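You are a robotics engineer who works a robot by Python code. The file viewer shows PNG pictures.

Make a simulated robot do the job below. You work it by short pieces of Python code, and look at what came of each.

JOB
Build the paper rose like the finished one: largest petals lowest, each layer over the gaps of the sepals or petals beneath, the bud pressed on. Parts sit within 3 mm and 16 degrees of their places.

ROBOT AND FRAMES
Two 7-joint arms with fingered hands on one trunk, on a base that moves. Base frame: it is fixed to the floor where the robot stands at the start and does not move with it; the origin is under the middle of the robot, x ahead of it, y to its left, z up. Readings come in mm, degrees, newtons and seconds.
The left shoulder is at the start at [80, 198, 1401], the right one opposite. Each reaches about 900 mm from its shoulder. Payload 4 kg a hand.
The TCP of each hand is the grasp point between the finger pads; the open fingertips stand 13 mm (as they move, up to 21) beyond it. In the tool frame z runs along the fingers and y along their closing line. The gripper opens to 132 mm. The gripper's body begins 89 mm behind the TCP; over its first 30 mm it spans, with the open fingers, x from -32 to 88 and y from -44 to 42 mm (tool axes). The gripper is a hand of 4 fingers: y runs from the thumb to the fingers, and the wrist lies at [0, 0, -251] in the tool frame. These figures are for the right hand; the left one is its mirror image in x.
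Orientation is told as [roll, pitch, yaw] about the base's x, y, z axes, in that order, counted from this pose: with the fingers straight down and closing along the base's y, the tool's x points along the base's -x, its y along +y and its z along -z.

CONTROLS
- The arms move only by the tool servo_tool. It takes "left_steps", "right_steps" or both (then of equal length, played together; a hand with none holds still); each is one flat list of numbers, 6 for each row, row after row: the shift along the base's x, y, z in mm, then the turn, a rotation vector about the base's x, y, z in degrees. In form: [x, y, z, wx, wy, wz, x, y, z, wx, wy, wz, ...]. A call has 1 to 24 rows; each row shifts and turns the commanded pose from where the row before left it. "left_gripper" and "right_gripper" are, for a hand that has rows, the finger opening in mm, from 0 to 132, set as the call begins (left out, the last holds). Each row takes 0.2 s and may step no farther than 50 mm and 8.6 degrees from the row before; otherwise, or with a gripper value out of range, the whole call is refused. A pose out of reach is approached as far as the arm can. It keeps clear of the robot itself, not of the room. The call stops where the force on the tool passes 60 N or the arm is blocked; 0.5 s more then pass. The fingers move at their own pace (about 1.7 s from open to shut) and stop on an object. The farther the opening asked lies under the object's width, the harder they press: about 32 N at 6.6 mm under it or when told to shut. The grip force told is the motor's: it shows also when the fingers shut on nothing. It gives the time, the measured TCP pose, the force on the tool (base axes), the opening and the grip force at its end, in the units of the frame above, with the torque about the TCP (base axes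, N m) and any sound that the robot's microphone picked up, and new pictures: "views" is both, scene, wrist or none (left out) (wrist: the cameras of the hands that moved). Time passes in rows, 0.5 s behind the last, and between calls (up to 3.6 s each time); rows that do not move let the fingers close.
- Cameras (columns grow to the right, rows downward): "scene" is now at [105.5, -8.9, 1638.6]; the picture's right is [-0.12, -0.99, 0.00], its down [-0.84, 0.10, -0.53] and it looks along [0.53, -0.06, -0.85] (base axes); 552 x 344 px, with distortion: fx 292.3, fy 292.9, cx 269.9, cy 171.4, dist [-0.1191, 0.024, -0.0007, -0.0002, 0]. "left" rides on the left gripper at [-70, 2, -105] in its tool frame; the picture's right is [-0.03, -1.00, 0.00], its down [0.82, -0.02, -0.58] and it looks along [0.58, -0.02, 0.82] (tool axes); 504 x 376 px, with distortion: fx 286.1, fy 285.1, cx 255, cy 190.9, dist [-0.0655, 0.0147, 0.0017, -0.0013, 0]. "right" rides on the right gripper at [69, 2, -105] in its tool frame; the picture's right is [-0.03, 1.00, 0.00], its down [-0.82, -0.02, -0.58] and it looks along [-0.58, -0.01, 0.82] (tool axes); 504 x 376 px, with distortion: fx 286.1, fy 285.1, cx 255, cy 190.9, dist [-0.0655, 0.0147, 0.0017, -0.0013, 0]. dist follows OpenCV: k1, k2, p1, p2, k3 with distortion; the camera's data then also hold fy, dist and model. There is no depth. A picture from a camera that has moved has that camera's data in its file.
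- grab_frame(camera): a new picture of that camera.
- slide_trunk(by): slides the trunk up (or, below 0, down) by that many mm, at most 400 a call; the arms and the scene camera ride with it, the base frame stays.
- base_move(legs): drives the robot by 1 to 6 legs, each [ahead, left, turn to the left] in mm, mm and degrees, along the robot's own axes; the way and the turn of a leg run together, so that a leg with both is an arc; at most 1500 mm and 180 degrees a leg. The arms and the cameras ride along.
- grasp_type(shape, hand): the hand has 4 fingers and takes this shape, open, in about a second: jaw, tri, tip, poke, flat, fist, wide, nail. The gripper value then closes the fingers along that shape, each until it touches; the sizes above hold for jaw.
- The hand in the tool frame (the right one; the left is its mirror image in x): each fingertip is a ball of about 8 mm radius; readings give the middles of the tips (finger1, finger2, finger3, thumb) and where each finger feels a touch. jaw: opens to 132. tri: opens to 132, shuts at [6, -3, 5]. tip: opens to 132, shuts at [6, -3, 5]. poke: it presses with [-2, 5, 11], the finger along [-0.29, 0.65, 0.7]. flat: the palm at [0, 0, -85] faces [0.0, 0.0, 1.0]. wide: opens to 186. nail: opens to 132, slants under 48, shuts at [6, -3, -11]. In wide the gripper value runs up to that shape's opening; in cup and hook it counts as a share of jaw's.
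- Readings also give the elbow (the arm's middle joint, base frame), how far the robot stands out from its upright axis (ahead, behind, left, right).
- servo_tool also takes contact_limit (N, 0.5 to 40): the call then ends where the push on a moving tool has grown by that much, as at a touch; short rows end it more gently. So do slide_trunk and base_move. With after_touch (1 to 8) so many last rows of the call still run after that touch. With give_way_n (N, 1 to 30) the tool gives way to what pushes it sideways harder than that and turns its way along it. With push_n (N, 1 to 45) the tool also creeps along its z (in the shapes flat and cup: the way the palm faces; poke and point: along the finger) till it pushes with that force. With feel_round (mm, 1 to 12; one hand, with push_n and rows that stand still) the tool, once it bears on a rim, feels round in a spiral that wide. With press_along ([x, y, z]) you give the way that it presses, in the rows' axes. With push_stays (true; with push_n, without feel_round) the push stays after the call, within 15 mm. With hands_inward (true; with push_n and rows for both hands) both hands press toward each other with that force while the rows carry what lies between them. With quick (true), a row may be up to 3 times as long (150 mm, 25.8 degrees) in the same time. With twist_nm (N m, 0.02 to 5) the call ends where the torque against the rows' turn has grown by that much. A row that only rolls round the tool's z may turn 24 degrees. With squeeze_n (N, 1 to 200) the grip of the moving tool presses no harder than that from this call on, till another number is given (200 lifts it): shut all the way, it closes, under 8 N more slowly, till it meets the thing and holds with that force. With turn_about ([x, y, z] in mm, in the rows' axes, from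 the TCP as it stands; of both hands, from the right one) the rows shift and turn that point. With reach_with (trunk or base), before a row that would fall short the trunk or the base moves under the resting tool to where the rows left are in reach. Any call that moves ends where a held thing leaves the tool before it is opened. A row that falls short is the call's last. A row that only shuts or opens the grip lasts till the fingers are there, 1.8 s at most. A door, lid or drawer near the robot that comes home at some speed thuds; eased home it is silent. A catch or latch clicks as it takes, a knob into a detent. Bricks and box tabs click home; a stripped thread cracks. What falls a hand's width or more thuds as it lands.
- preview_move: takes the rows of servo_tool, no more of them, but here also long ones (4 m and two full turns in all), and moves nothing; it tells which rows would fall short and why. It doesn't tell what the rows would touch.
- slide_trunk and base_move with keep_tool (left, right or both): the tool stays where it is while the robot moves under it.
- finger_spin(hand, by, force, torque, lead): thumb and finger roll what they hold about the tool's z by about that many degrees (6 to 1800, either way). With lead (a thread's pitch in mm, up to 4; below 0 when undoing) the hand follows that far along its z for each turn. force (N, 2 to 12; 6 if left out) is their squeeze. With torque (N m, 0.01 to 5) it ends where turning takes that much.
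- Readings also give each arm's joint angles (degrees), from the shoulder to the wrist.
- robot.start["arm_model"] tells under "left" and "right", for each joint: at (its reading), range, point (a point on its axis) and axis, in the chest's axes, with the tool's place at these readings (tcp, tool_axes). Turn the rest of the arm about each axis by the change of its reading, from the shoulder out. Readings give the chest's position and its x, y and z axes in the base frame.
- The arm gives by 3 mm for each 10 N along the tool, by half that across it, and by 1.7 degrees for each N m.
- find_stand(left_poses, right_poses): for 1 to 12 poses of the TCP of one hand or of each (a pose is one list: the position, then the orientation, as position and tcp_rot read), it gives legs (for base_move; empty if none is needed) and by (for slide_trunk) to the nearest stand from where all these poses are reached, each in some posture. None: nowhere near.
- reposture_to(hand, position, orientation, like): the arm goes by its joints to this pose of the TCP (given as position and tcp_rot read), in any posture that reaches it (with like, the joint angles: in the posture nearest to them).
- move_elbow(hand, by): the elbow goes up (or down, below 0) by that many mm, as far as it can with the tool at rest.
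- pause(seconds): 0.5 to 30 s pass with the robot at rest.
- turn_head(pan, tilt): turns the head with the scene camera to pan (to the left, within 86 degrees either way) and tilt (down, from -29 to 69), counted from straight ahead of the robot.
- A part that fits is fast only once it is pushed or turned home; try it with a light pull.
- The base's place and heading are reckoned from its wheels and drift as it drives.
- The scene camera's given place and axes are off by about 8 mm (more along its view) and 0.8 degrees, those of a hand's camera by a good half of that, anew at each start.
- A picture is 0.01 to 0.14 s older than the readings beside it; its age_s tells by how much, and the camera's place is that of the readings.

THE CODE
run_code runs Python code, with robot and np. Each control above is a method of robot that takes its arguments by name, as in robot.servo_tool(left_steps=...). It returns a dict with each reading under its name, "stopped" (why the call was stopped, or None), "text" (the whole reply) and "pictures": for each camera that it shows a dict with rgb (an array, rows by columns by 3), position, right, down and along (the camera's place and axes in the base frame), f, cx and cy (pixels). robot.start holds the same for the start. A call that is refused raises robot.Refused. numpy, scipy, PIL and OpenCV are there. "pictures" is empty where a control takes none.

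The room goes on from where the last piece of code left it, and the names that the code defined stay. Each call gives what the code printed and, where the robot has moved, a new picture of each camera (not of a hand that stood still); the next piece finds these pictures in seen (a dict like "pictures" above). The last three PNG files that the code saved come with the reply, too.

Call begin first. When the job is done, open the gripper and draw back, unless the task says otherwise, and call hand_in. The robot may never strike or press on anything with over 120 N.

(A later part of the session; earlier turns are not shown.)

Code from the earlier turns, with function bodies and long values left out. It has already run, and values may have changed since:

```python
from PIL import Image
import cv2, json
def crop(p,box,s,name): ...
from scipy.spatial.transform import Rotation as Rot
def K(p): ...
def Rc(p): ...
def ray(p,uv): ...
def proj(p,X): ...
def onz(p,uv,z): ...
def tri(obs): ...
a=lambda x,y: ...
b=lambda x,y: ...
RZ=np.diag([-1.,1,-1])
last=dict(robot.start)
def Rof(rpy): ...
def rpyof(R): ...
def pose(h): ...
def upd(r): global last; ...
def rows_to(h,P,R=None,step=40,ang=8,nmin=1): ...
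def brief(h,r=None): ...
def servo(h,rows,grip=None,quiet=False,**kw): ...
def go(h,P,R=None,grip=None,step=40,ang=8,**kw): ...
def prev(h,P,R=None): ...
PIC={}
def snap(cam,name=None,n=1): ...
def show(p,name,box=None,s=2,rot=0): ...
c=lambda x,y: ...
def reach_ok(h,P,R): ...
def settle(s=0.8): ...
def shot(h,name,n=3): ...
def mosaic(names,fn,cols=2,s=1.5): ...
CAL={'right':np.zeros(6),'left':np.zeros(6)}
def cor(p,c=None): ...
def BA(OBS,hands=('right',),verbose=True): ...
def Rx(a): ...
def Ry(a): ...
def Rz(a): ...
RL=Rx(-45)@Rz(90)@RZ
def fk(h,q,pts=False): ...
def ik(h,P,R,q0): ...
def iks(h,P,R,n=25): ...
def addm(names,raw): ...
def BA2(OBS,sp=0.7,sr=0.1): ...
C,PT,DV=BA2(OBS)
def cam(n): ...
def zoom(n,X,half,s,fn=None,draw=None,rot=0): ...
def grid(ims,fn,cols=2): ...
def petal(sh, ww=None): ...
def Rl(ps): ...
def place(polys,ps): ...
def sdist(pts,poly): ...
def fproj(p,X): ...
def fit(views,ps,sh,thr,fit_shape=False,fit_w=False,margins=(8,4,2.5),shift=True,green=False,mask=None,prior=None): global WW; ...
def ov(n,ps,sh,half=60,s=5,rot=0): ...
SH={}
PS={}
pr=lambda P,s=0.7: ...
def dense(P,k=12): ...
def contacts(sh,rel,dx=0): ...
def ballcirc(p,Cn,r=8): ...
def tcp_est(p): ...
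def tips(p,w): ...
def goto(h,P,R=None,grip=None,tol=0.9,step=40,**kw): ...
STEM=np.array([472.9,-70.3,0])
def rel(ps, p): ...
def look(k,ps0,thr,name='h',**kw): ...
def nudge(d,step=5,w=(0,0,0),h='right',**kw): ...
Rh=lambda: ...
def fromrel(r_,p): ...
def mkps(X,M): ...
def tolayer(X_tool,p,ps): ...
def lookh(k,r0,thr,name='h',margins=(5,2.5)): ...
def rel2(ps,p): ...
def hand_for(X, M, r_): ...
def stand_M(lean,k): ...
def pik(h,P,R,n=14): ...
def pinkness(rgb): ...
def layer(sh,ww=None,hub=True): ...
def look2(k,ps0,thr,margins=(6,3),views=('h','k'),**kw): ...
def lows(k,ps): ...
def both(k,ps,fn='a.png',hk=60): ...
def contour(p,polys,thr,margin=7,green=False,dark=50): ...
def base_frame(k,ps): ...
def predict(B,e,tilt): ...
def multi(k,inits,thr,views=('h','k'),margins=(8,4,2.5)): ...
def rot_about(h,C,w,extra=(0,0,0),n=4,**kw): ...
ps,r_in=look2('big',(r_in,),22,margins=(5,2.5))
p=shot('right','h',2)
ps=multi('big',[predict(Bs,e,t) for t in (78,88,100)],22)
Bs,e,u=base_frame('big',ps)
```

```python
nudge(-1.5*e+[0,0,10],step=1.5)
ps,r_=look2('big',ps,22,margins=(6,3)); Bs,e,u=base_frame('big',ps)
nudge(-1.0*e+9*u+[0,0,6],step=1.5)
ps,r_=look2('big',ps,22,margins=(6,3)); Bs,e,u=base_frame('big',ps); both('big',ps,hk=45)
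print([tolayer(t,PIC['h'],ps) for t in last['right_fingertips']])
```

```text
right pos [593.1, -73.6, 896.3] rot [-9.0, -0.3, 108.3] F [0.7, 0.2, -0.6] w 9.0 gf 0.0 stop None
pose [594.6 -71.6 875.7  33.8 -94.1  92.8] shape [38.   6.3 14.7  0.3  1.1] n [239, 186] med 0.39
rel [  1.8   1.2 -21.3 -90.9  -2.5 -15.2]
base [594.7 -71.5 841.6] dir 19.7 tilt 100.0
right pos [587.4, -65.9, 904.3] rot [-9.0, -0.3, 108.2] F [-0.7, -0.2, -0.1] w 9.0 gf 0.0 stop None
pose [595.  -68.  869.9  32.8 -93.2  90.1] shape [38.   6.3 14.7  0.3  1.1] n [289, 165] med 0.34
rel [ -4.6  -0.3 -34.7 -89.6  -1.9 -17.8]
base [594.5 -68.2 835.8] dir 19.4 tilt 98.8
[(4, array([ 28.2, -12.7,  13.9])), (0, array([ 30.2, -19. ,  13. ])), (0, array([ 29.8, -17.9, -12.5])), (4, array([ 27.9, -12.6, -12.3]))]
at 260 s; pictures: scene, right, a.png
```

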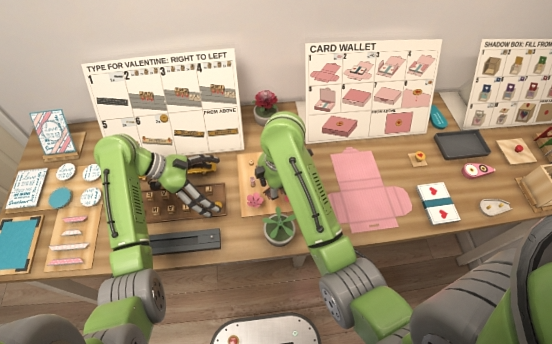

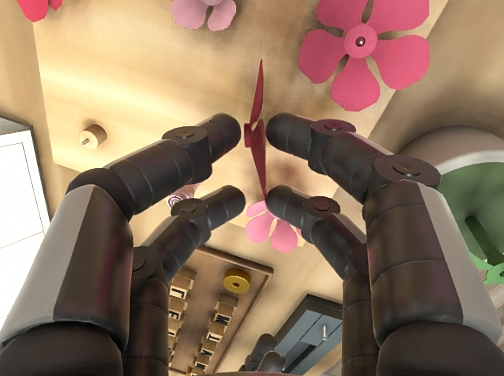

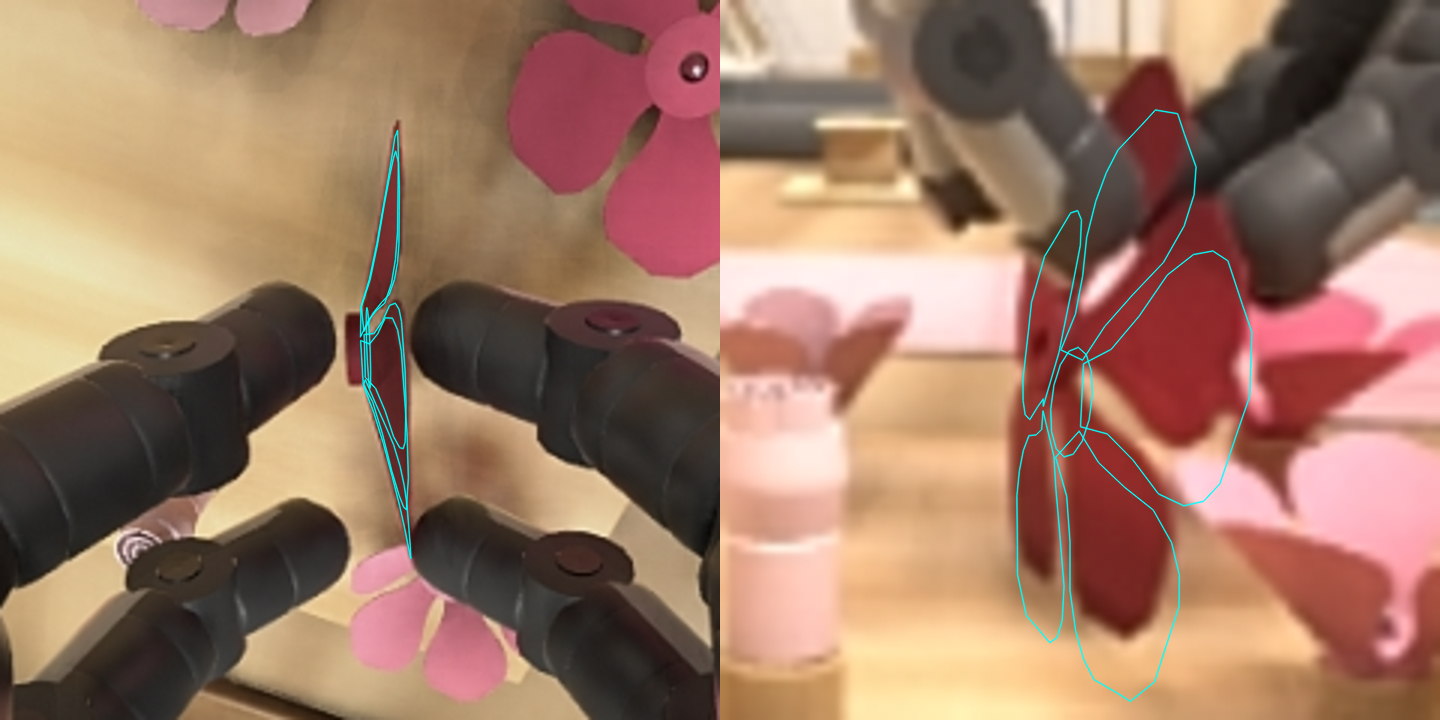

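```python
ps,_=fit(['h','k'],ps+[0,-3,6,0,0,0],SH['big'],22,margins=(5,2.5),shift=False); Bs,e,u=base_frame('big',ps); print(rel2(ps,PIC['h']).round(1))
print([tolayer(t,PIC['h'],ps) for t in last['right_fingertips']])
mB=tolayer([18,0,5],PIC['h'],ps)[1]; print(mB)
d=Rl(ps)@Rz(72*4)@np.array([29-mB[0],0-mB[1],0]); d=u*(d@u)+np.array([0,0,d[2]])-1.0*e; print(d)
nudge(d,step=1.5)
ps,r_=look2('big',ps,22,margins=(6,3),shift=False); Bs,e,u=base_frame('big',ps); both('big',ps,hk=45)
print([tolayer(t,PIC['h'],ps) for t in last['right_fingertips']])
```

```text
pose [594.9 -71.  876.   32.4 -93.5  89.7] shape [38.   6.3 14.7  0.3  1.1] n [289, 190] med 0.49
base [594.4 -71.2 841.9] dir 19.1 tilt 98.9
[ -7.4  -0.3 -28.5 -89.7  -1.5 -18.2]
[(4, array([ 22. , -10. ,  13.7])), (0, array([ 30.9, -12.2,  13. ])), (0, array([ 30.6, -11.1, -12.5])), (4, array([ 21.7,  -9.7, -12.5]))]
[ 21.7 -10.1   0.9]
[-4.18946313  9.04538282  7.45436623]
right pos [585.0, -56.8, 909.5] rot [-9.2, -0.3, 108.2] F [0.2, -0.4, -0.2] w 9.0 gf 0.1 stop None
pose [595.1 -72.7 877.1  34.  -93.4  93.5] shape [38.   6.3 14.7  0.3  1.1] n [277, 225] med 0.47
rel [-18.1   0.9 -33.3 -90.1  -2.9 -14.6]
base [594.8 -72.8 843. ] dir 20.0 tilt 99.4
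[(4, array([26.7, -0.4, 12.1])), (0, array([ 42. , -15.4,  10.9])), (0, array([ 41.3, -14.1, -14.6])), (4, array([ 26.2,  -0.5, -14.1]))]
at 264 s; pictures: scene, right, a.png
```

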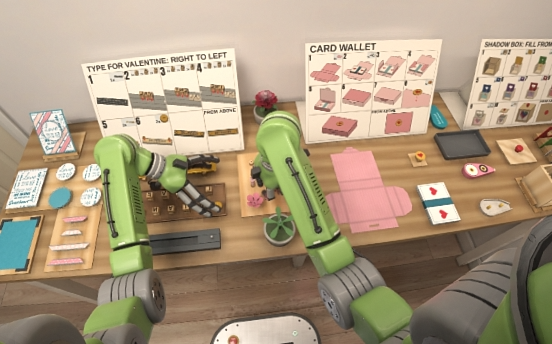

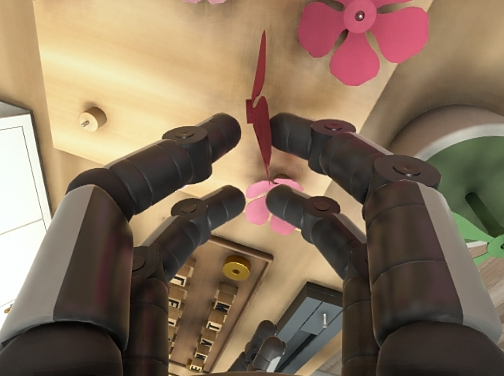

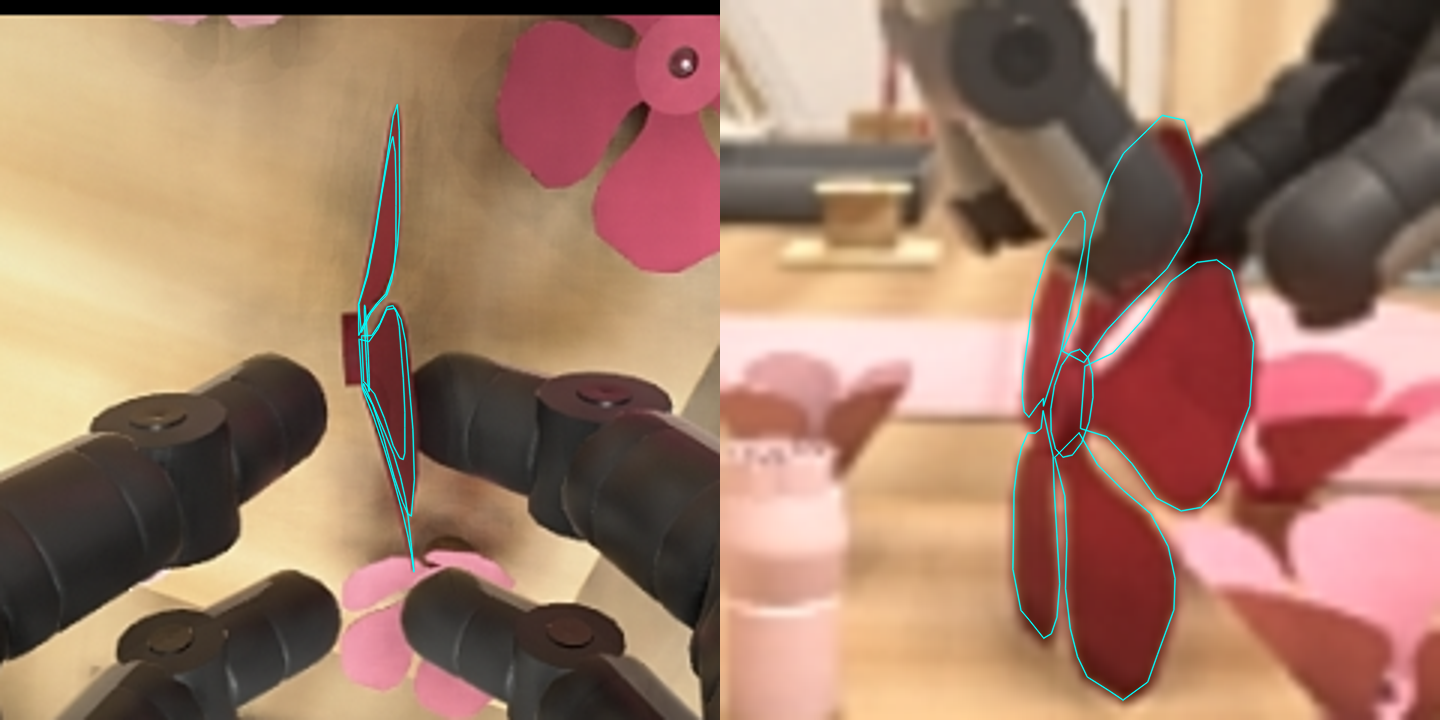

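```python
nudge([0,0,2.2],step=1.2)
servo('right',[[0]*6]*6,0,squeeze_n=3); settle(1.0); print(last['right_fingertips'],last.get('right_touch'),last['right_grip_force'])
ps,r_in=look2('big',predict(Bs,e,92),22,margins=(8,4,2.5),shift=False)
nudge([0,0,25],step=4)
ps,r_in=look2('big',(r_in,),22,margins=(8,4,2.5),shift=False); both('big',ps,hk=45)
print([tolayer(t,PIC['h'],ps) for t in last['right_fingertips']]);print(last['right_fingertips'],last.get('right_touch'),last['right_grip_force'])
```

```text
right pos [584.8, -56.4, 912.6] rot [-9.2, -0.4, 108.2] F [-0.1, 0.0, -1.4] w 9.0 gf 0.1 stop None
right pos [584.8, -56.3, 912.5] rot [-9.2, -0.4, 108.2] F [0.2, 0.0, -0.4] w 0.0 gf 2.8 stop None
[[17.6, 7.0, 5.0], [-18.2, 6.1, 6.0], [-18.3, -5.4, 5.6], [18.1, -5.4, 4.9]] [[18.7, 0.8, 5.6], None, None, [19.2, -0.1, 7.0]] 3.1
pose [593.  -71.7 876.8  29.9 -82.9  92.6] shape [38.   6.3 14.7  0.3  1.1] n [353, 206] med 0.44
rel [-17.1   3.1 -36.1 -78.9  -2.3 -15.5]
right pos [583.3, -56.2, 938.1] rot [-9.2, -0.4, 108.2] F [0.5, 0.6, 0.3] w 0.0 gf 2.8 stop None
pose [591.8 -72.1 902.   29.8 -82.7  92.4] shape [38.   6.3 14.7  0.3  1.1] n [386, 236] med 0.46
rel [-17.6   3.2 -35.7 -78.7  -2.2 -15.7]
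[(4, array([27.4, -0.3,  9.6])), (0, array([ 42.2, -14.9,   7.6])), (0, array([ 42.7, -17.5,  -3.6])), (4, array([29.9, -1.1, -2.5]))]
[[17.6, 7.0, 5.0], [-18.2, 6.1, 6.0], [-18.3, -5.4, 5.6], [18.1, -5.4, 4.9]] [[19.4, 0.9, 5.7], None, None, [19.3, -0.1, 5.2]] 2.6
at 273 s; pictures: scene, right, a.png
```

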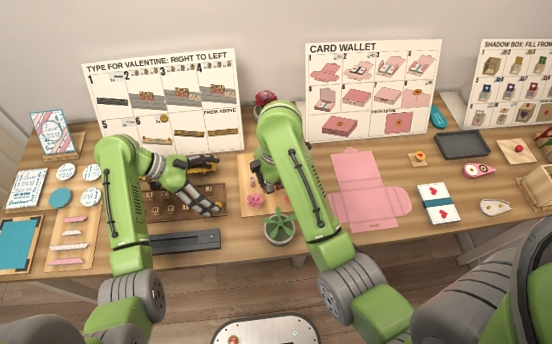

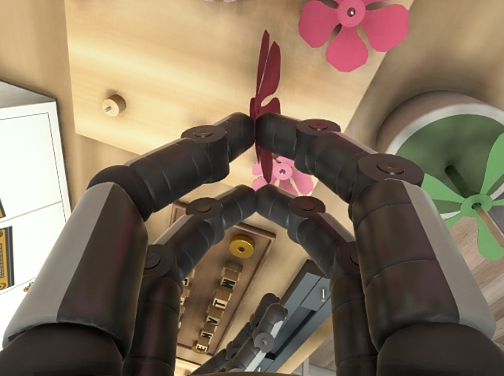

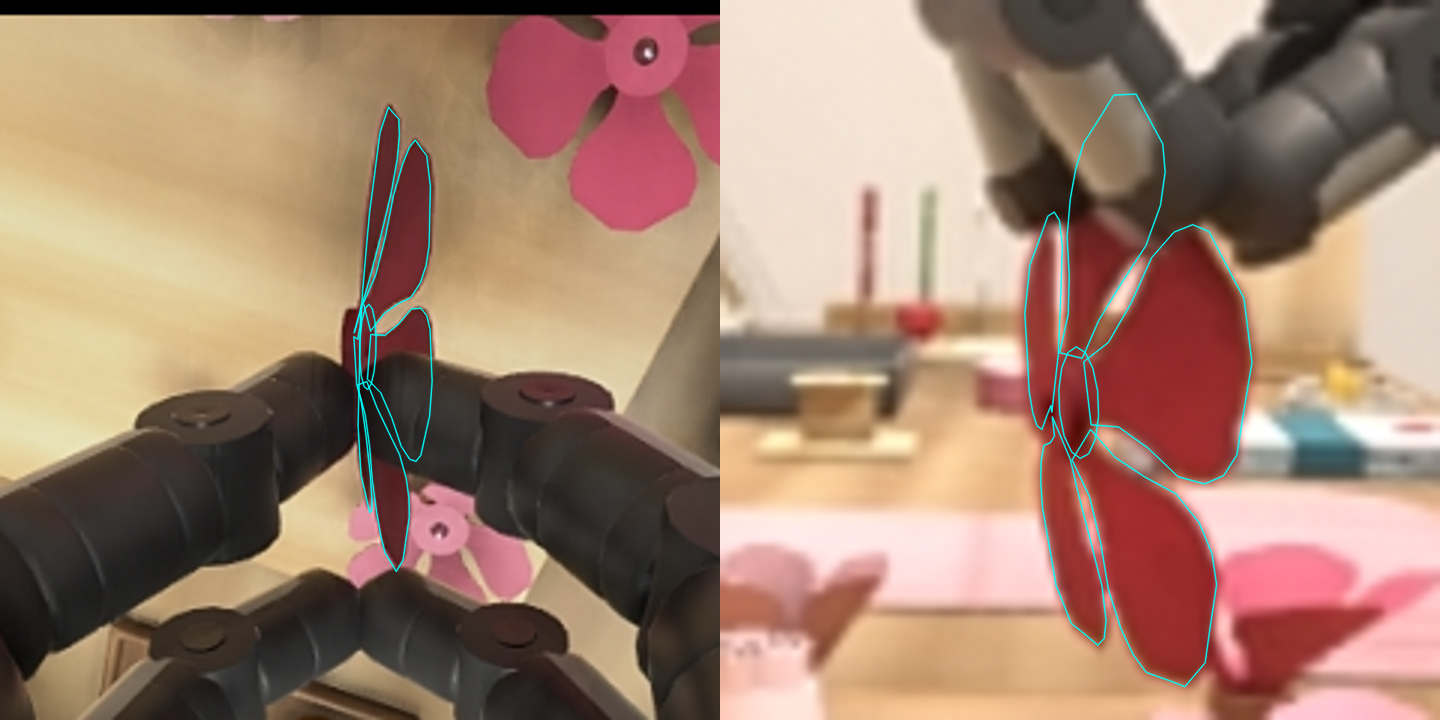

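```python
r_in=np.array([-17.4,3.2,-35.9,-78.8,-2.2,-15.6])
MT=Rz(-36)
P,R=hand_for([590,-60,960],MT,r_in); print(P.round(1),rpyof(R).round(1))
go('left',[560,120,960],RL)
go('right',[590,-70,985],step=10)
Rmid=Rz(0)@RZ
if reach_ok('right',[590,-80,990],Rmid): go('right',[590,-80,990],Rmid,step=15,ang=6)
if reach_ok('right',P,R): go('right',P,R,step=15,ang=4)
print(last['right_joint angles'],last['right_elbow'],last['chest position'])
ps,r_=look2('big',(r_in,),22,margins=(8,4,2.5),shift=False); both('big',ps,hk=45)
```

```text
[594.8 -99.6 963.3] [ 78.8   1.6 -19.1]
left pos [556.5, 119.7, 961.7] rot [-0.4, 45.0, 89.7] F [-0.1, 0.3, -0.3] w 131.9 gf 0.1 stop None
right pos [590.9, -67.6, 984.7] rot [-9.2, -0.4, 108.3] F [0.1, -0.3, -0.2] w 0.0 gf 2.9 stop None
right pos [591.1, -81.7, 990.2] rot [0.1, 0.4, 0.0] F [0.0, -0.4, -1.0] w 0.0 gf 3.2 stop None
right pos [596.4, -100.4, 965.0] rot [78.8, 1.4, -19.4] F [1.5, 0.1, 0.1] w 0.0 gf 3.2 stop None
[22.4, -25.7, 64.4, 45.1, 115.3, -112.2, -58.7] [236.4, -219.7, 1083.8] [103.5, 1.0, 1343.1]
pose [593.6 -57.1 960.5   0.2  -0.4 -36.9] shape [38.   6.3 14.7  0.3  1.1] n [312, 20] med 0.32
rel [-16.7   3.7 -40.7 -78.4  -2.3 -16.1]
at 285 s; pictures: scene, right, left, a.png
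```

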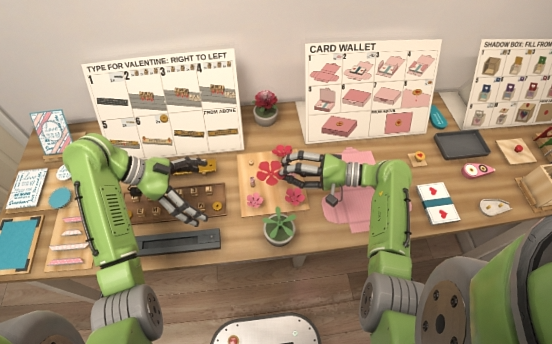

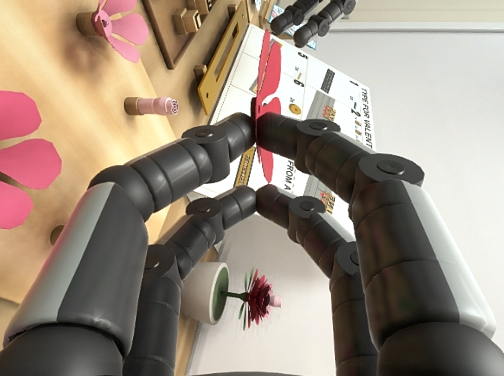

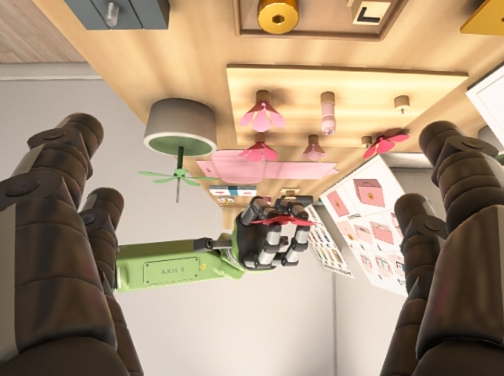

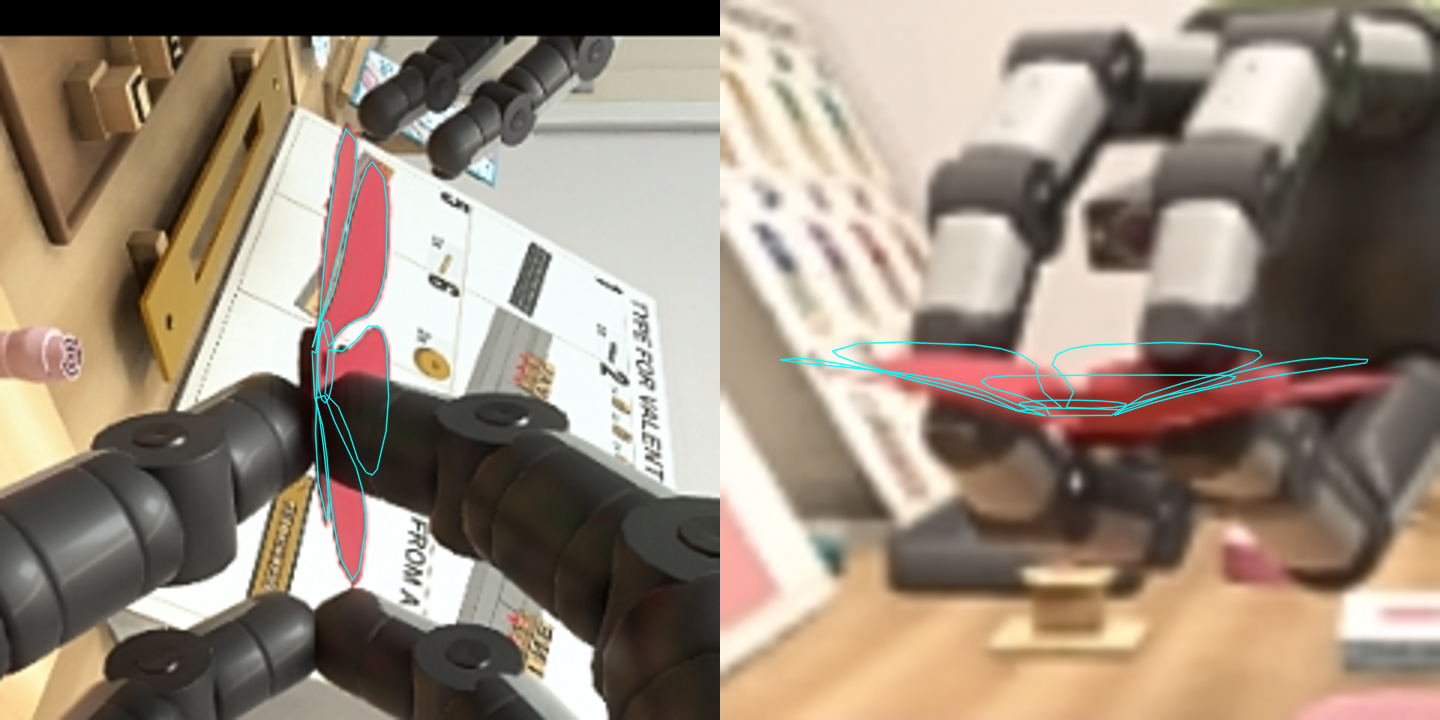

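```python
r_in=np.array([-17.4,3.4,-36.5,-78.6,-2.2,-15.8])
P,R=hand_for([472.9,-70.3,975],MT,r_in)
if reach_ok('right',P,R): go('right',P,R,step=15,ang=4)
RL35=Rz(35)@RL; LOBS=STEM+Rz(35)@np.array([0,85,0])+[0,0,920]; print(LOBS)
if reach_ok('left',[470,70,940],RL35): go('left',[470,70,940],RL35)
if reach_ok('left',LOBS,RL35): go('left',LOBS,RL35,step=20)
goto('right',P-[0,0,16],R,step=5)
print(last['right_joint angles'],last['left_joint angles'],last['chest position'])
def wire():
    return [(np.array([[472.9,-70.3,z] for z in (890,943.5)]),(255,0,0))]
def wview(ps,k,fn='a.png',zc=940,hh=50,hk=36):
    ims=[]
    for n,half,rot in (('h',hh,90),('k',hk,180)):
        dr=wire()+([(np.vstack([P,P[:1]]),(0,255,255)) for P in place(layer(SH[k]),ps)[5::2]] if ps is not None else [])
        ims.append(zoom(n,[472.9,-70.3,zc],half,900//(2*half),draw=dr,rot=rot))
    grid(ims,fn)
ps,r_=look2('big',(r_in,),22,margins=(8,4,2.5),shift=False); both('big',ps,'b.png',hk=72); wview(ps,'big')
```

```text
right pos [511.1, -109.0, 973.0] rot [78.4, 1.6, -19.5] F [0.4, -0.3, 0.1] w 0.0 gf 2.7 stop stopped in row 8 (right hand): the arm was blocked (arm near the robot's body); the commanded pose is now the measured one
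[424.14600291  -0.67207624 920.        ]
left pos [466.9, 70.5, 942.4] rot [-0.3, 45.0, 124.6] F [0.0, -0.5, 0.2] w 131.9 gf 0.1 stop None
left pos [424.6, -0.9, 916.8] rot [-0.3, 45.1, 124.6] F [-0.7, 0.3, 0.8] w 131.9 gf 0.0 stop None
right pos [497.7, -110.3, 968.8] rot [78.4, 1.4, -19.6] F [0.2, 0.4, -0.5] w 0.0 gf 3.2 stop stopped in row 5 (right hand): the arm was blocked (arm near the robot's body); the commanded pose is now the measured one
[31.7, -43.4, 62.4, 70.1, 123.4, -127.6, -46.5] [-19.9, -47.0, 25.0, 127.9, 49.2, -81.2, -103.6] [101.4, -0.2, 1328.8]
pose [493.3 -69.9 965.   -0.4  -0.  -37.6] shape [38.   6.3 14.7  0.3  1.1] n [320, 88] med 0.46
rel [-17.8   3.5 -37.1 -78.7  -2.2 -16.7]
at 294 s; pictures: scene, right, left, b.png, a.png
```

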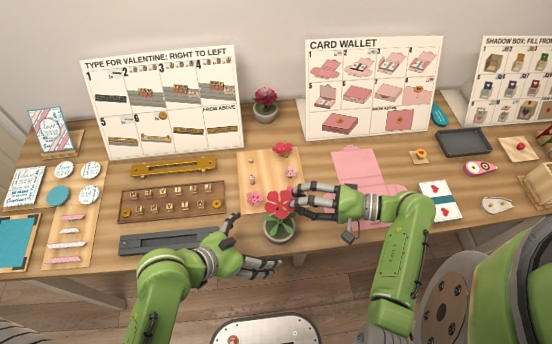

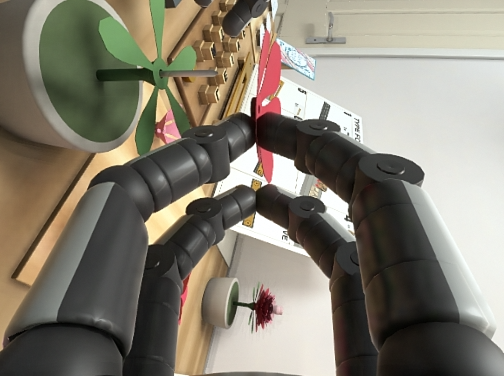

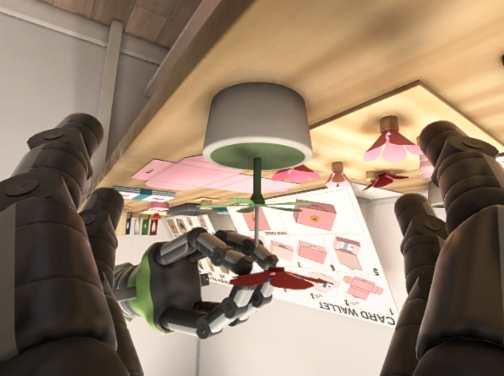

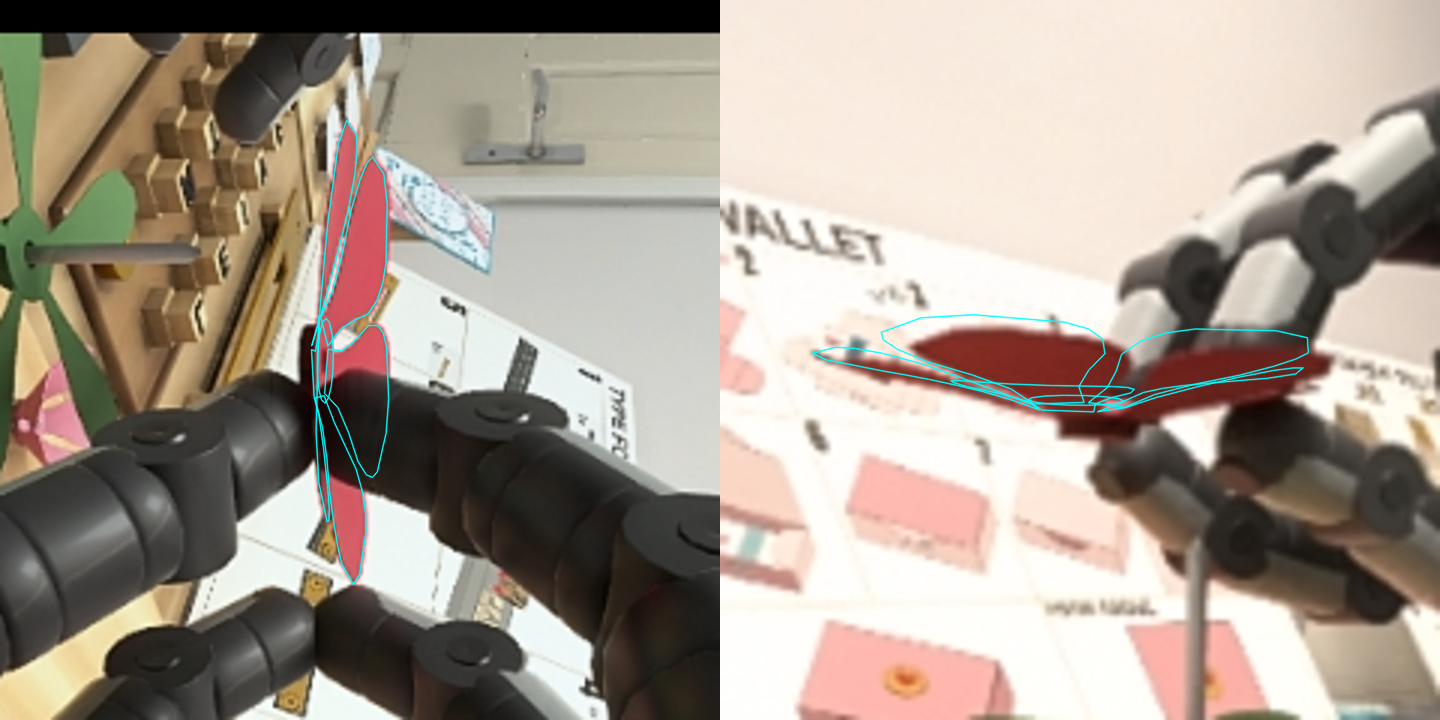

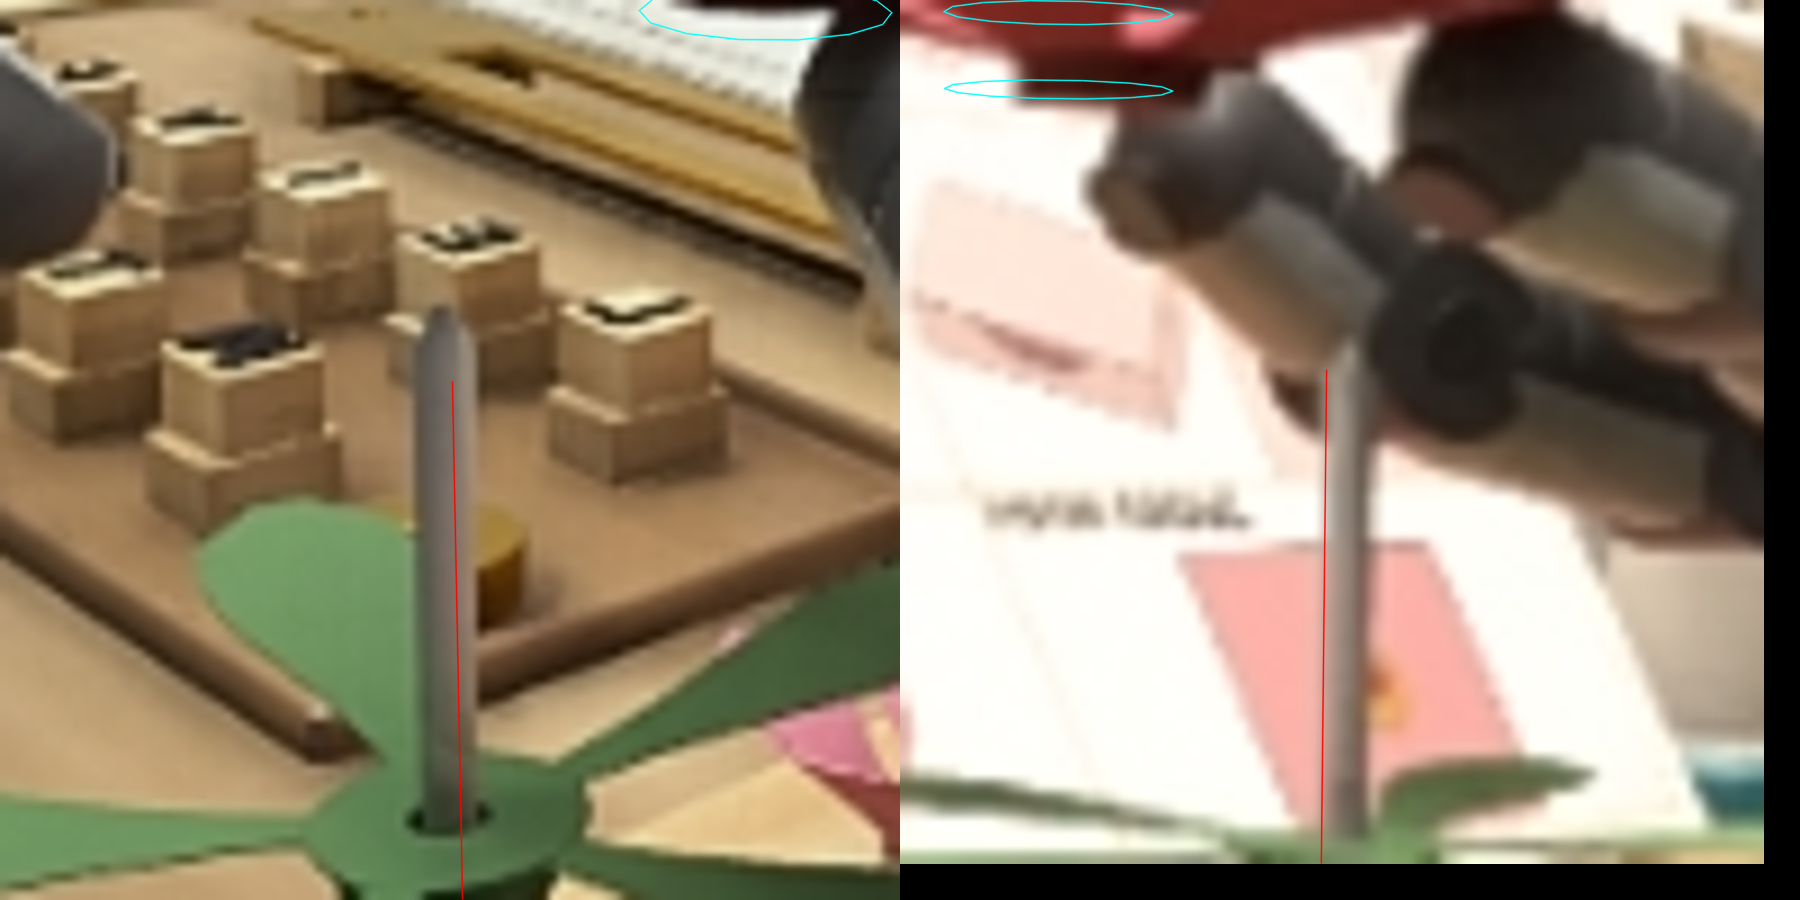

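```python
nudge([15,0,20],step=8)
r=upd(robot.base_move(legs=[[-80,0,0]],keep_tool='both')); print(r['stopped'],r['robot x, y, heading']); brief('right');brief('left')
print(last['right_joint angles'],last['right_elbow'],last['left_joint angles'],last['chest position'])
P,R=hand_for([472.9,-70.3,975],MT,r_in)
if reach_ok('right',P,R): go('right',P,R,step=10,ang=4)
if reach_ok('left',LOBS,RL35): go('left',LOBS,RL35,step=20)
print(last['right_joint angles'],last['right_elbow'],last['left_joint angles'],last['chest position'])
shot('left','k',3); shot('right','h',3); wview(None,'big')
```

```text
right pos [513.5, -110.1, 989.5] rot [78.4, 1.4, -19.6] F [0.4, 0.9, -0.3] w 0.0 gf 2.7 stop None
None [22.5, 1.9, 0.1]
right pos [512.7, -112.0, 988.0] rot [78.4, 1.5, -19.8] F [0.5, 0.3, 0.3] w 0.0 gf 3.1 stop None
left pos [425.2, -0.1, 915.6] rot [-0.3, 45.1, 124.5] F [1.3, -0.5, -0.6] w 131.9 gf 0.0 stop None
[23.8, -24.1, 58.1, 58.4, 117.6, -116.6, -48.1] [150.4, -219.8, 1064.5] [-13.0, -33.6, 28.7, 114.6, 55.8, -89.3, -104.8] [22.6, -1.1, 1336.1]
right pos [477.7, -110.4, 978.8] rot [78.7, 1.6, -18.7] F [-0.8, 0.4, -0.3] w 0.0 gf 3.3 stop None
left pos [423.7, -0.7, 920.5] rot [-0.4, 45.1, 124.6] F [1.0, 0.5, -0.4] w 131.9 gf 0.1 stop None
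[26.0, -30.4, 59.0, 62.0, 120.0, -120.6, -47.9] [123.1, -208.0, 1061.8] [-13.3, -33.9, 29.1, 115.1, 55.7, -89.8, -104.0] [21.1, -1.0, 1335.9]
at 301 s; pictures: scene, right, a.png
```

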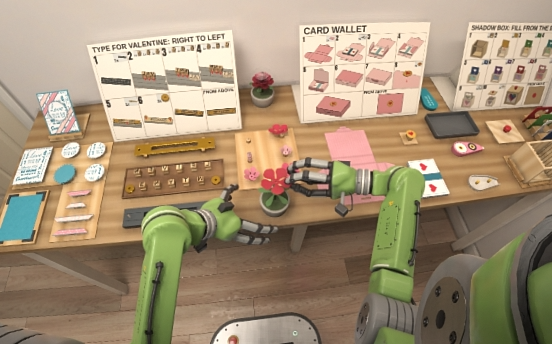

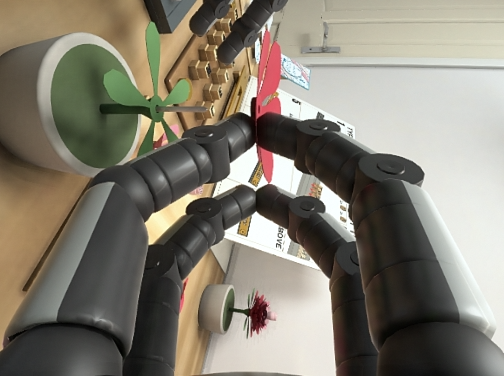

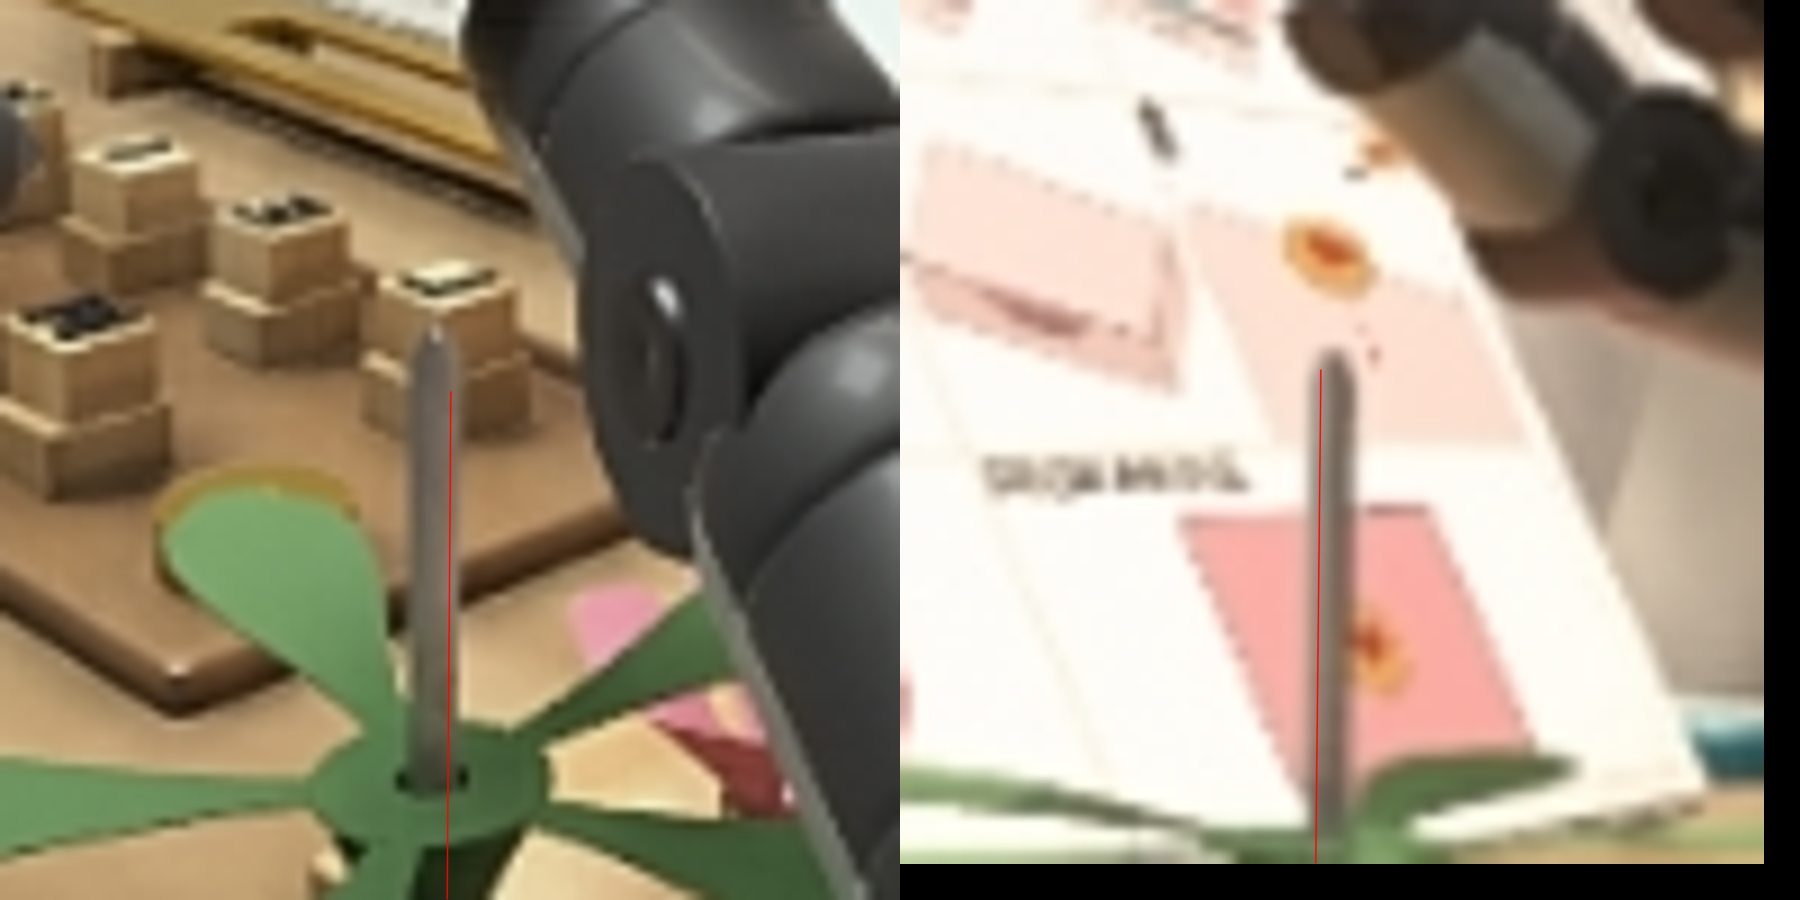

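```python
CAL['right']=CAL['right']+np.r_[Rc(PIC['c0'])@np.array([0,0,2.]),0,0,0]
CAL['left']=CAL['left']+np.r_[Rc(PIC['l6'])@np.array([0,0,2.]),0,0,0]
for k in PT: PT[k]=PT[k]+[0,0,2]
for k in PS: PS[k]=PS[k]+[0,0,2,0,0,0]
def tolayer(X_tool,p,ps):
    W=tcp_est(p)+p['R']@np.array(X_tool); q=Rl(ps).T@(W-ps[:3]); a_=np.degrees(np.arctan2(q[1],q[0])); k=int(np.round(a_/72)); return k%5,(Rz(-72*k)@q).round(1)
W0=np.array([472.9,-70.3,947.])
def strip(n,C,hw=14,z0=910,z1=975,res=12):
    # picture resampled onto the upright plane through C that faces the camera; returns image and lateral unit vector
    p=cam(n); d=np.array(C,float)-p['position']; d[2]=0; d/=np.linalg.norm(d); a_=np.array([d[1],-d[0],0])
    s=np.arange(-hw*res,hw*res+1)/res; z=z1-np.arange(0,(z1-z0)*res+1)/res; S,Z=np.meshgrid(s,z)
    X=np.stack([C[0]+S*a_[0],C[1]+S*a_[1],Z],-1); uv=fproj(p,X.reshape(-1,3)).reshape(*S.shape,2).astype(np.float32)
    return cv2.remap(p['rgb'],uv[...,0],uv[...,1],cv2.INTER_CUBIC),a_,s,z
def strips(C,fn='a.png',views=('h','k'),hw=20,z0=910,z1=975,res=14,ticks=True):
    ims=[]
    for n in views:
        A,a_,s,z=strip(n,C,hw,z0,z1,res); A=A.copy()
        if ticks:
            for zz in range(int(np.ceil(z0/5)*5),z1+1,5):
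                y=int((z1-zz)*res); cv2.line(A,(0,y),(12,y),(0,120,255),1); cv2.putText(A,str(zz),(14,y+4),0,.4,(0,120,255),1)
            for ss in (-7,0,7):
                x=int((ss+hw)*res)
                for y in range(0,A.shape[0],14): cv2.line(A,(x,y),(x,y+4),(0,200,255) if ss else (0,0,255),1)
        ims.append(Image.fromarray(A)); print(n,'lateral',a_.round(2))
    grid(ims,fn,len(ims))
nudge([0,0,-18],step=4)
shot('left','k',3); shot('right','h',3); strips(W0)
```

```text
right pos [477.0, -109.6, 961.6] rot [78.7, 1.7, -18.7] F [0.0, -1.4, 0.0] w 0.0 gf 2.8 stop None
h lateral [ 0.79 -0.62  0.  ]
k lateral [-0.8  -0.59  0.  ]
at 304 s; pictures: scene, right, a.png
```

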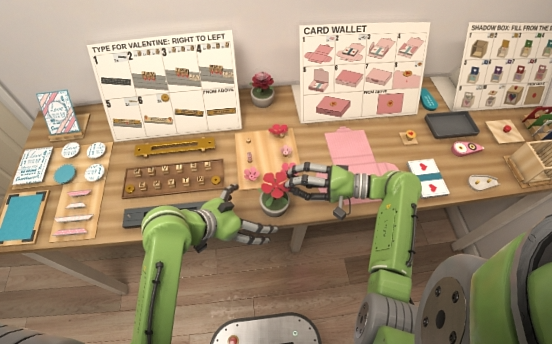

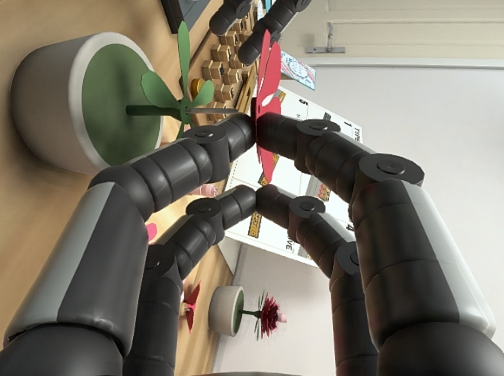

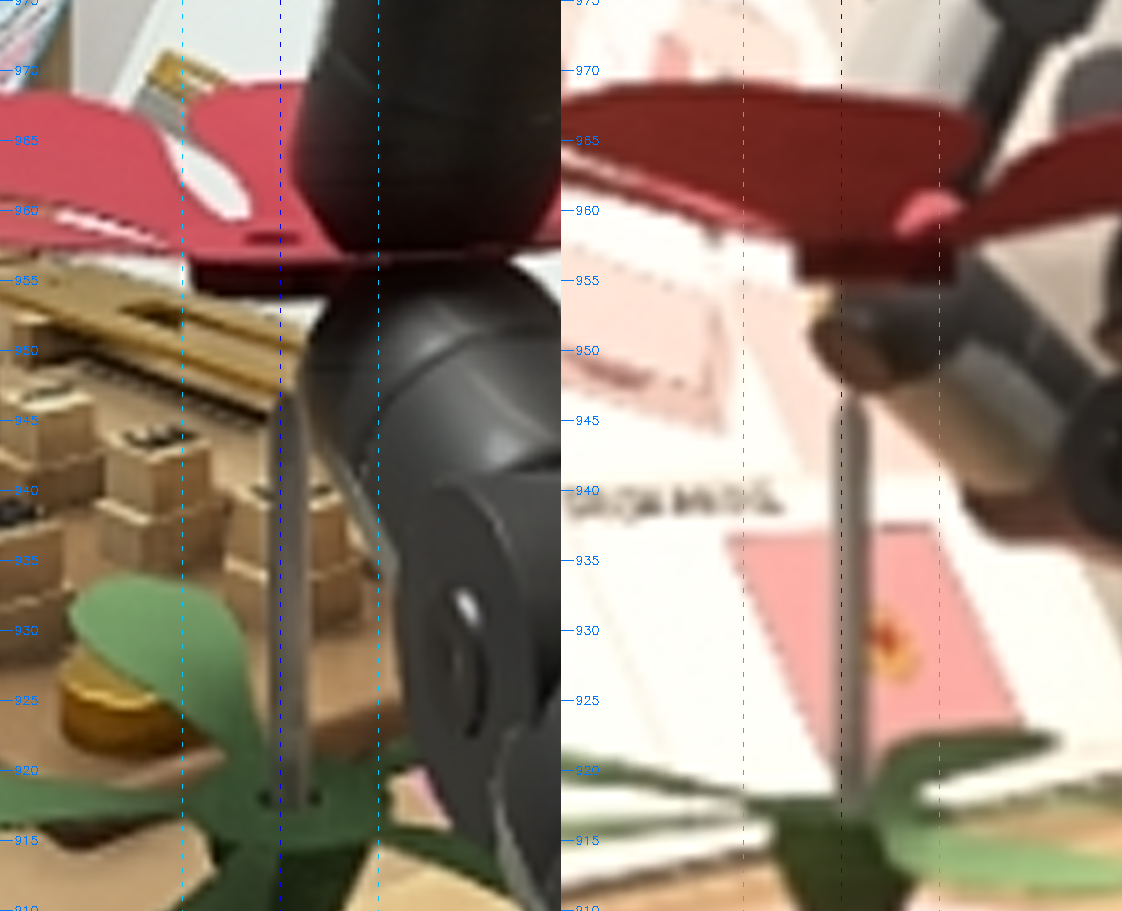

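```python
def solve(eh,ek):
    A=np.array([strip(n,W0,1,940,941,2)[1][:2] for n in ('h','k')]); d=np.linalg.solve(A,[eh,ek]); print('error',d.round(2)); return np.r_[d,0]
def hk(C=None,**kw):
    shot('left','k',3); shot('right','h',3); strips(W0 if C is None else C,**kw)
nudge(-solve(-1.15,1.75)+[0,0,-5.5],step=2); hk()
```

```text
error [-1.83 -0.47]
right pos [479.8, -108.3, 957.3] rot [78.7, 1.7, -18.7] F [-0.5, -1.0, -0.4] w 0.0 gf 3.2 stop None
h lateral [ 0.79 -0.61  0.  ]
k lateral [-0.8  -0.59  0.  ]
at 307 s; pictures: scene, right, a.png
```

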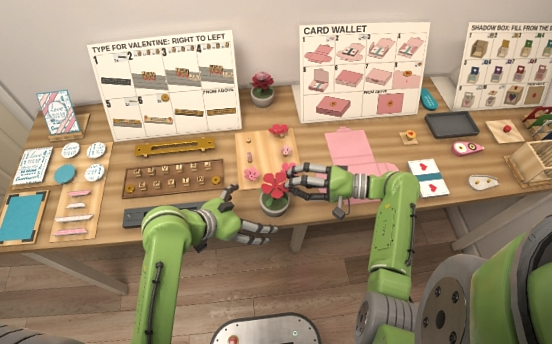

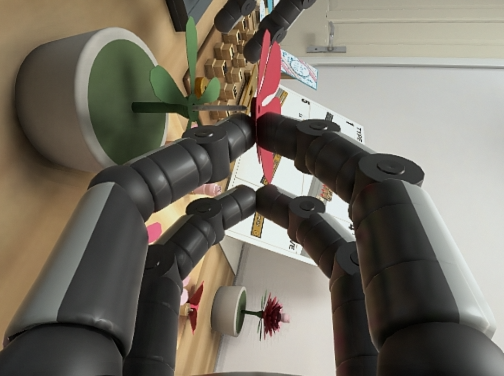

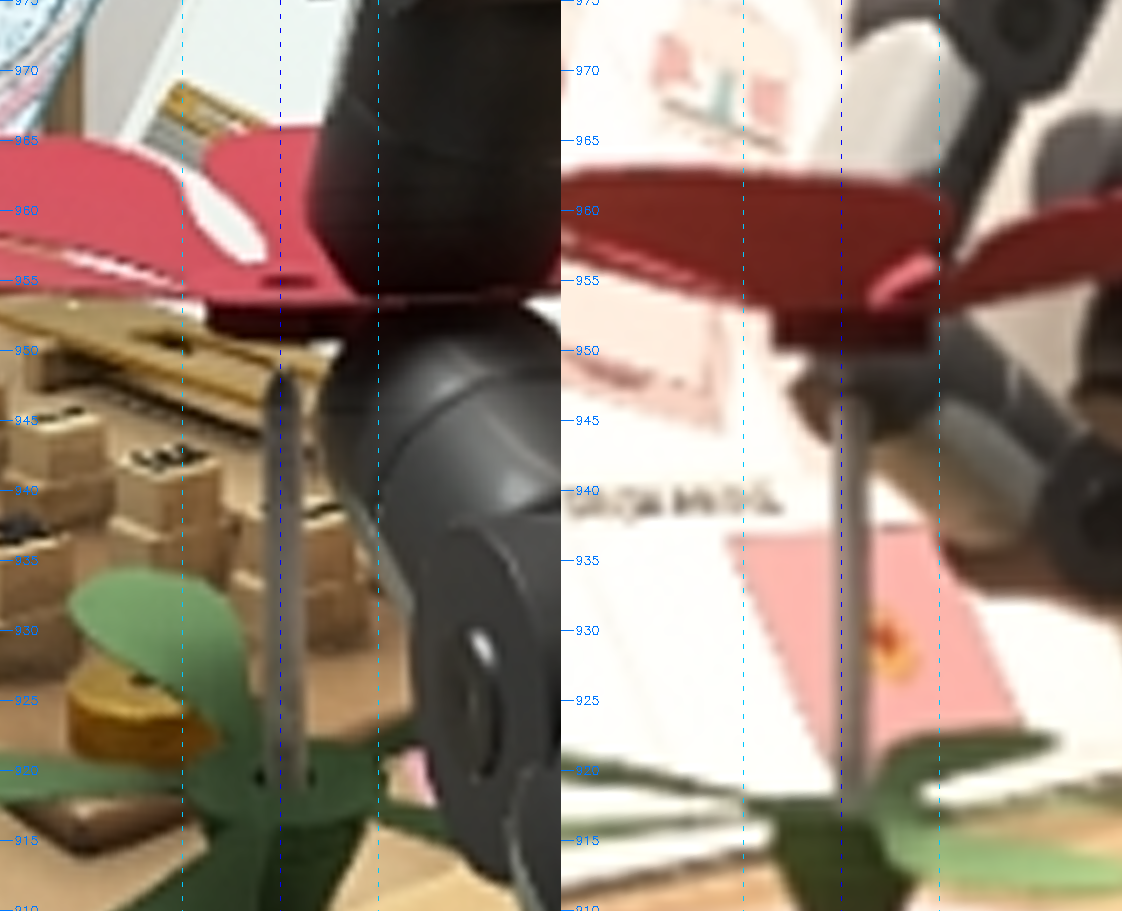

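```python
nudge(-solve(0.4,0.1)+[0,0,-1],step=1,quiet=True); nudge([0,0,-10],step=1.5,contact_limit=4); hk()
```

```text
error [ 0.18 -0.42]
right pos [479.5, -107.9, 946.1] rot [78.7, 1.7, -18.7] F [-0.1, 0.3, 0.0] w 0.0 gf 3.1 stop None
h lateral [ 0.79 -0.61  0.  ]
k lateral [-0.8  -0.59  0.  ]
at 311 s; pictures: scene, right, a.png
```

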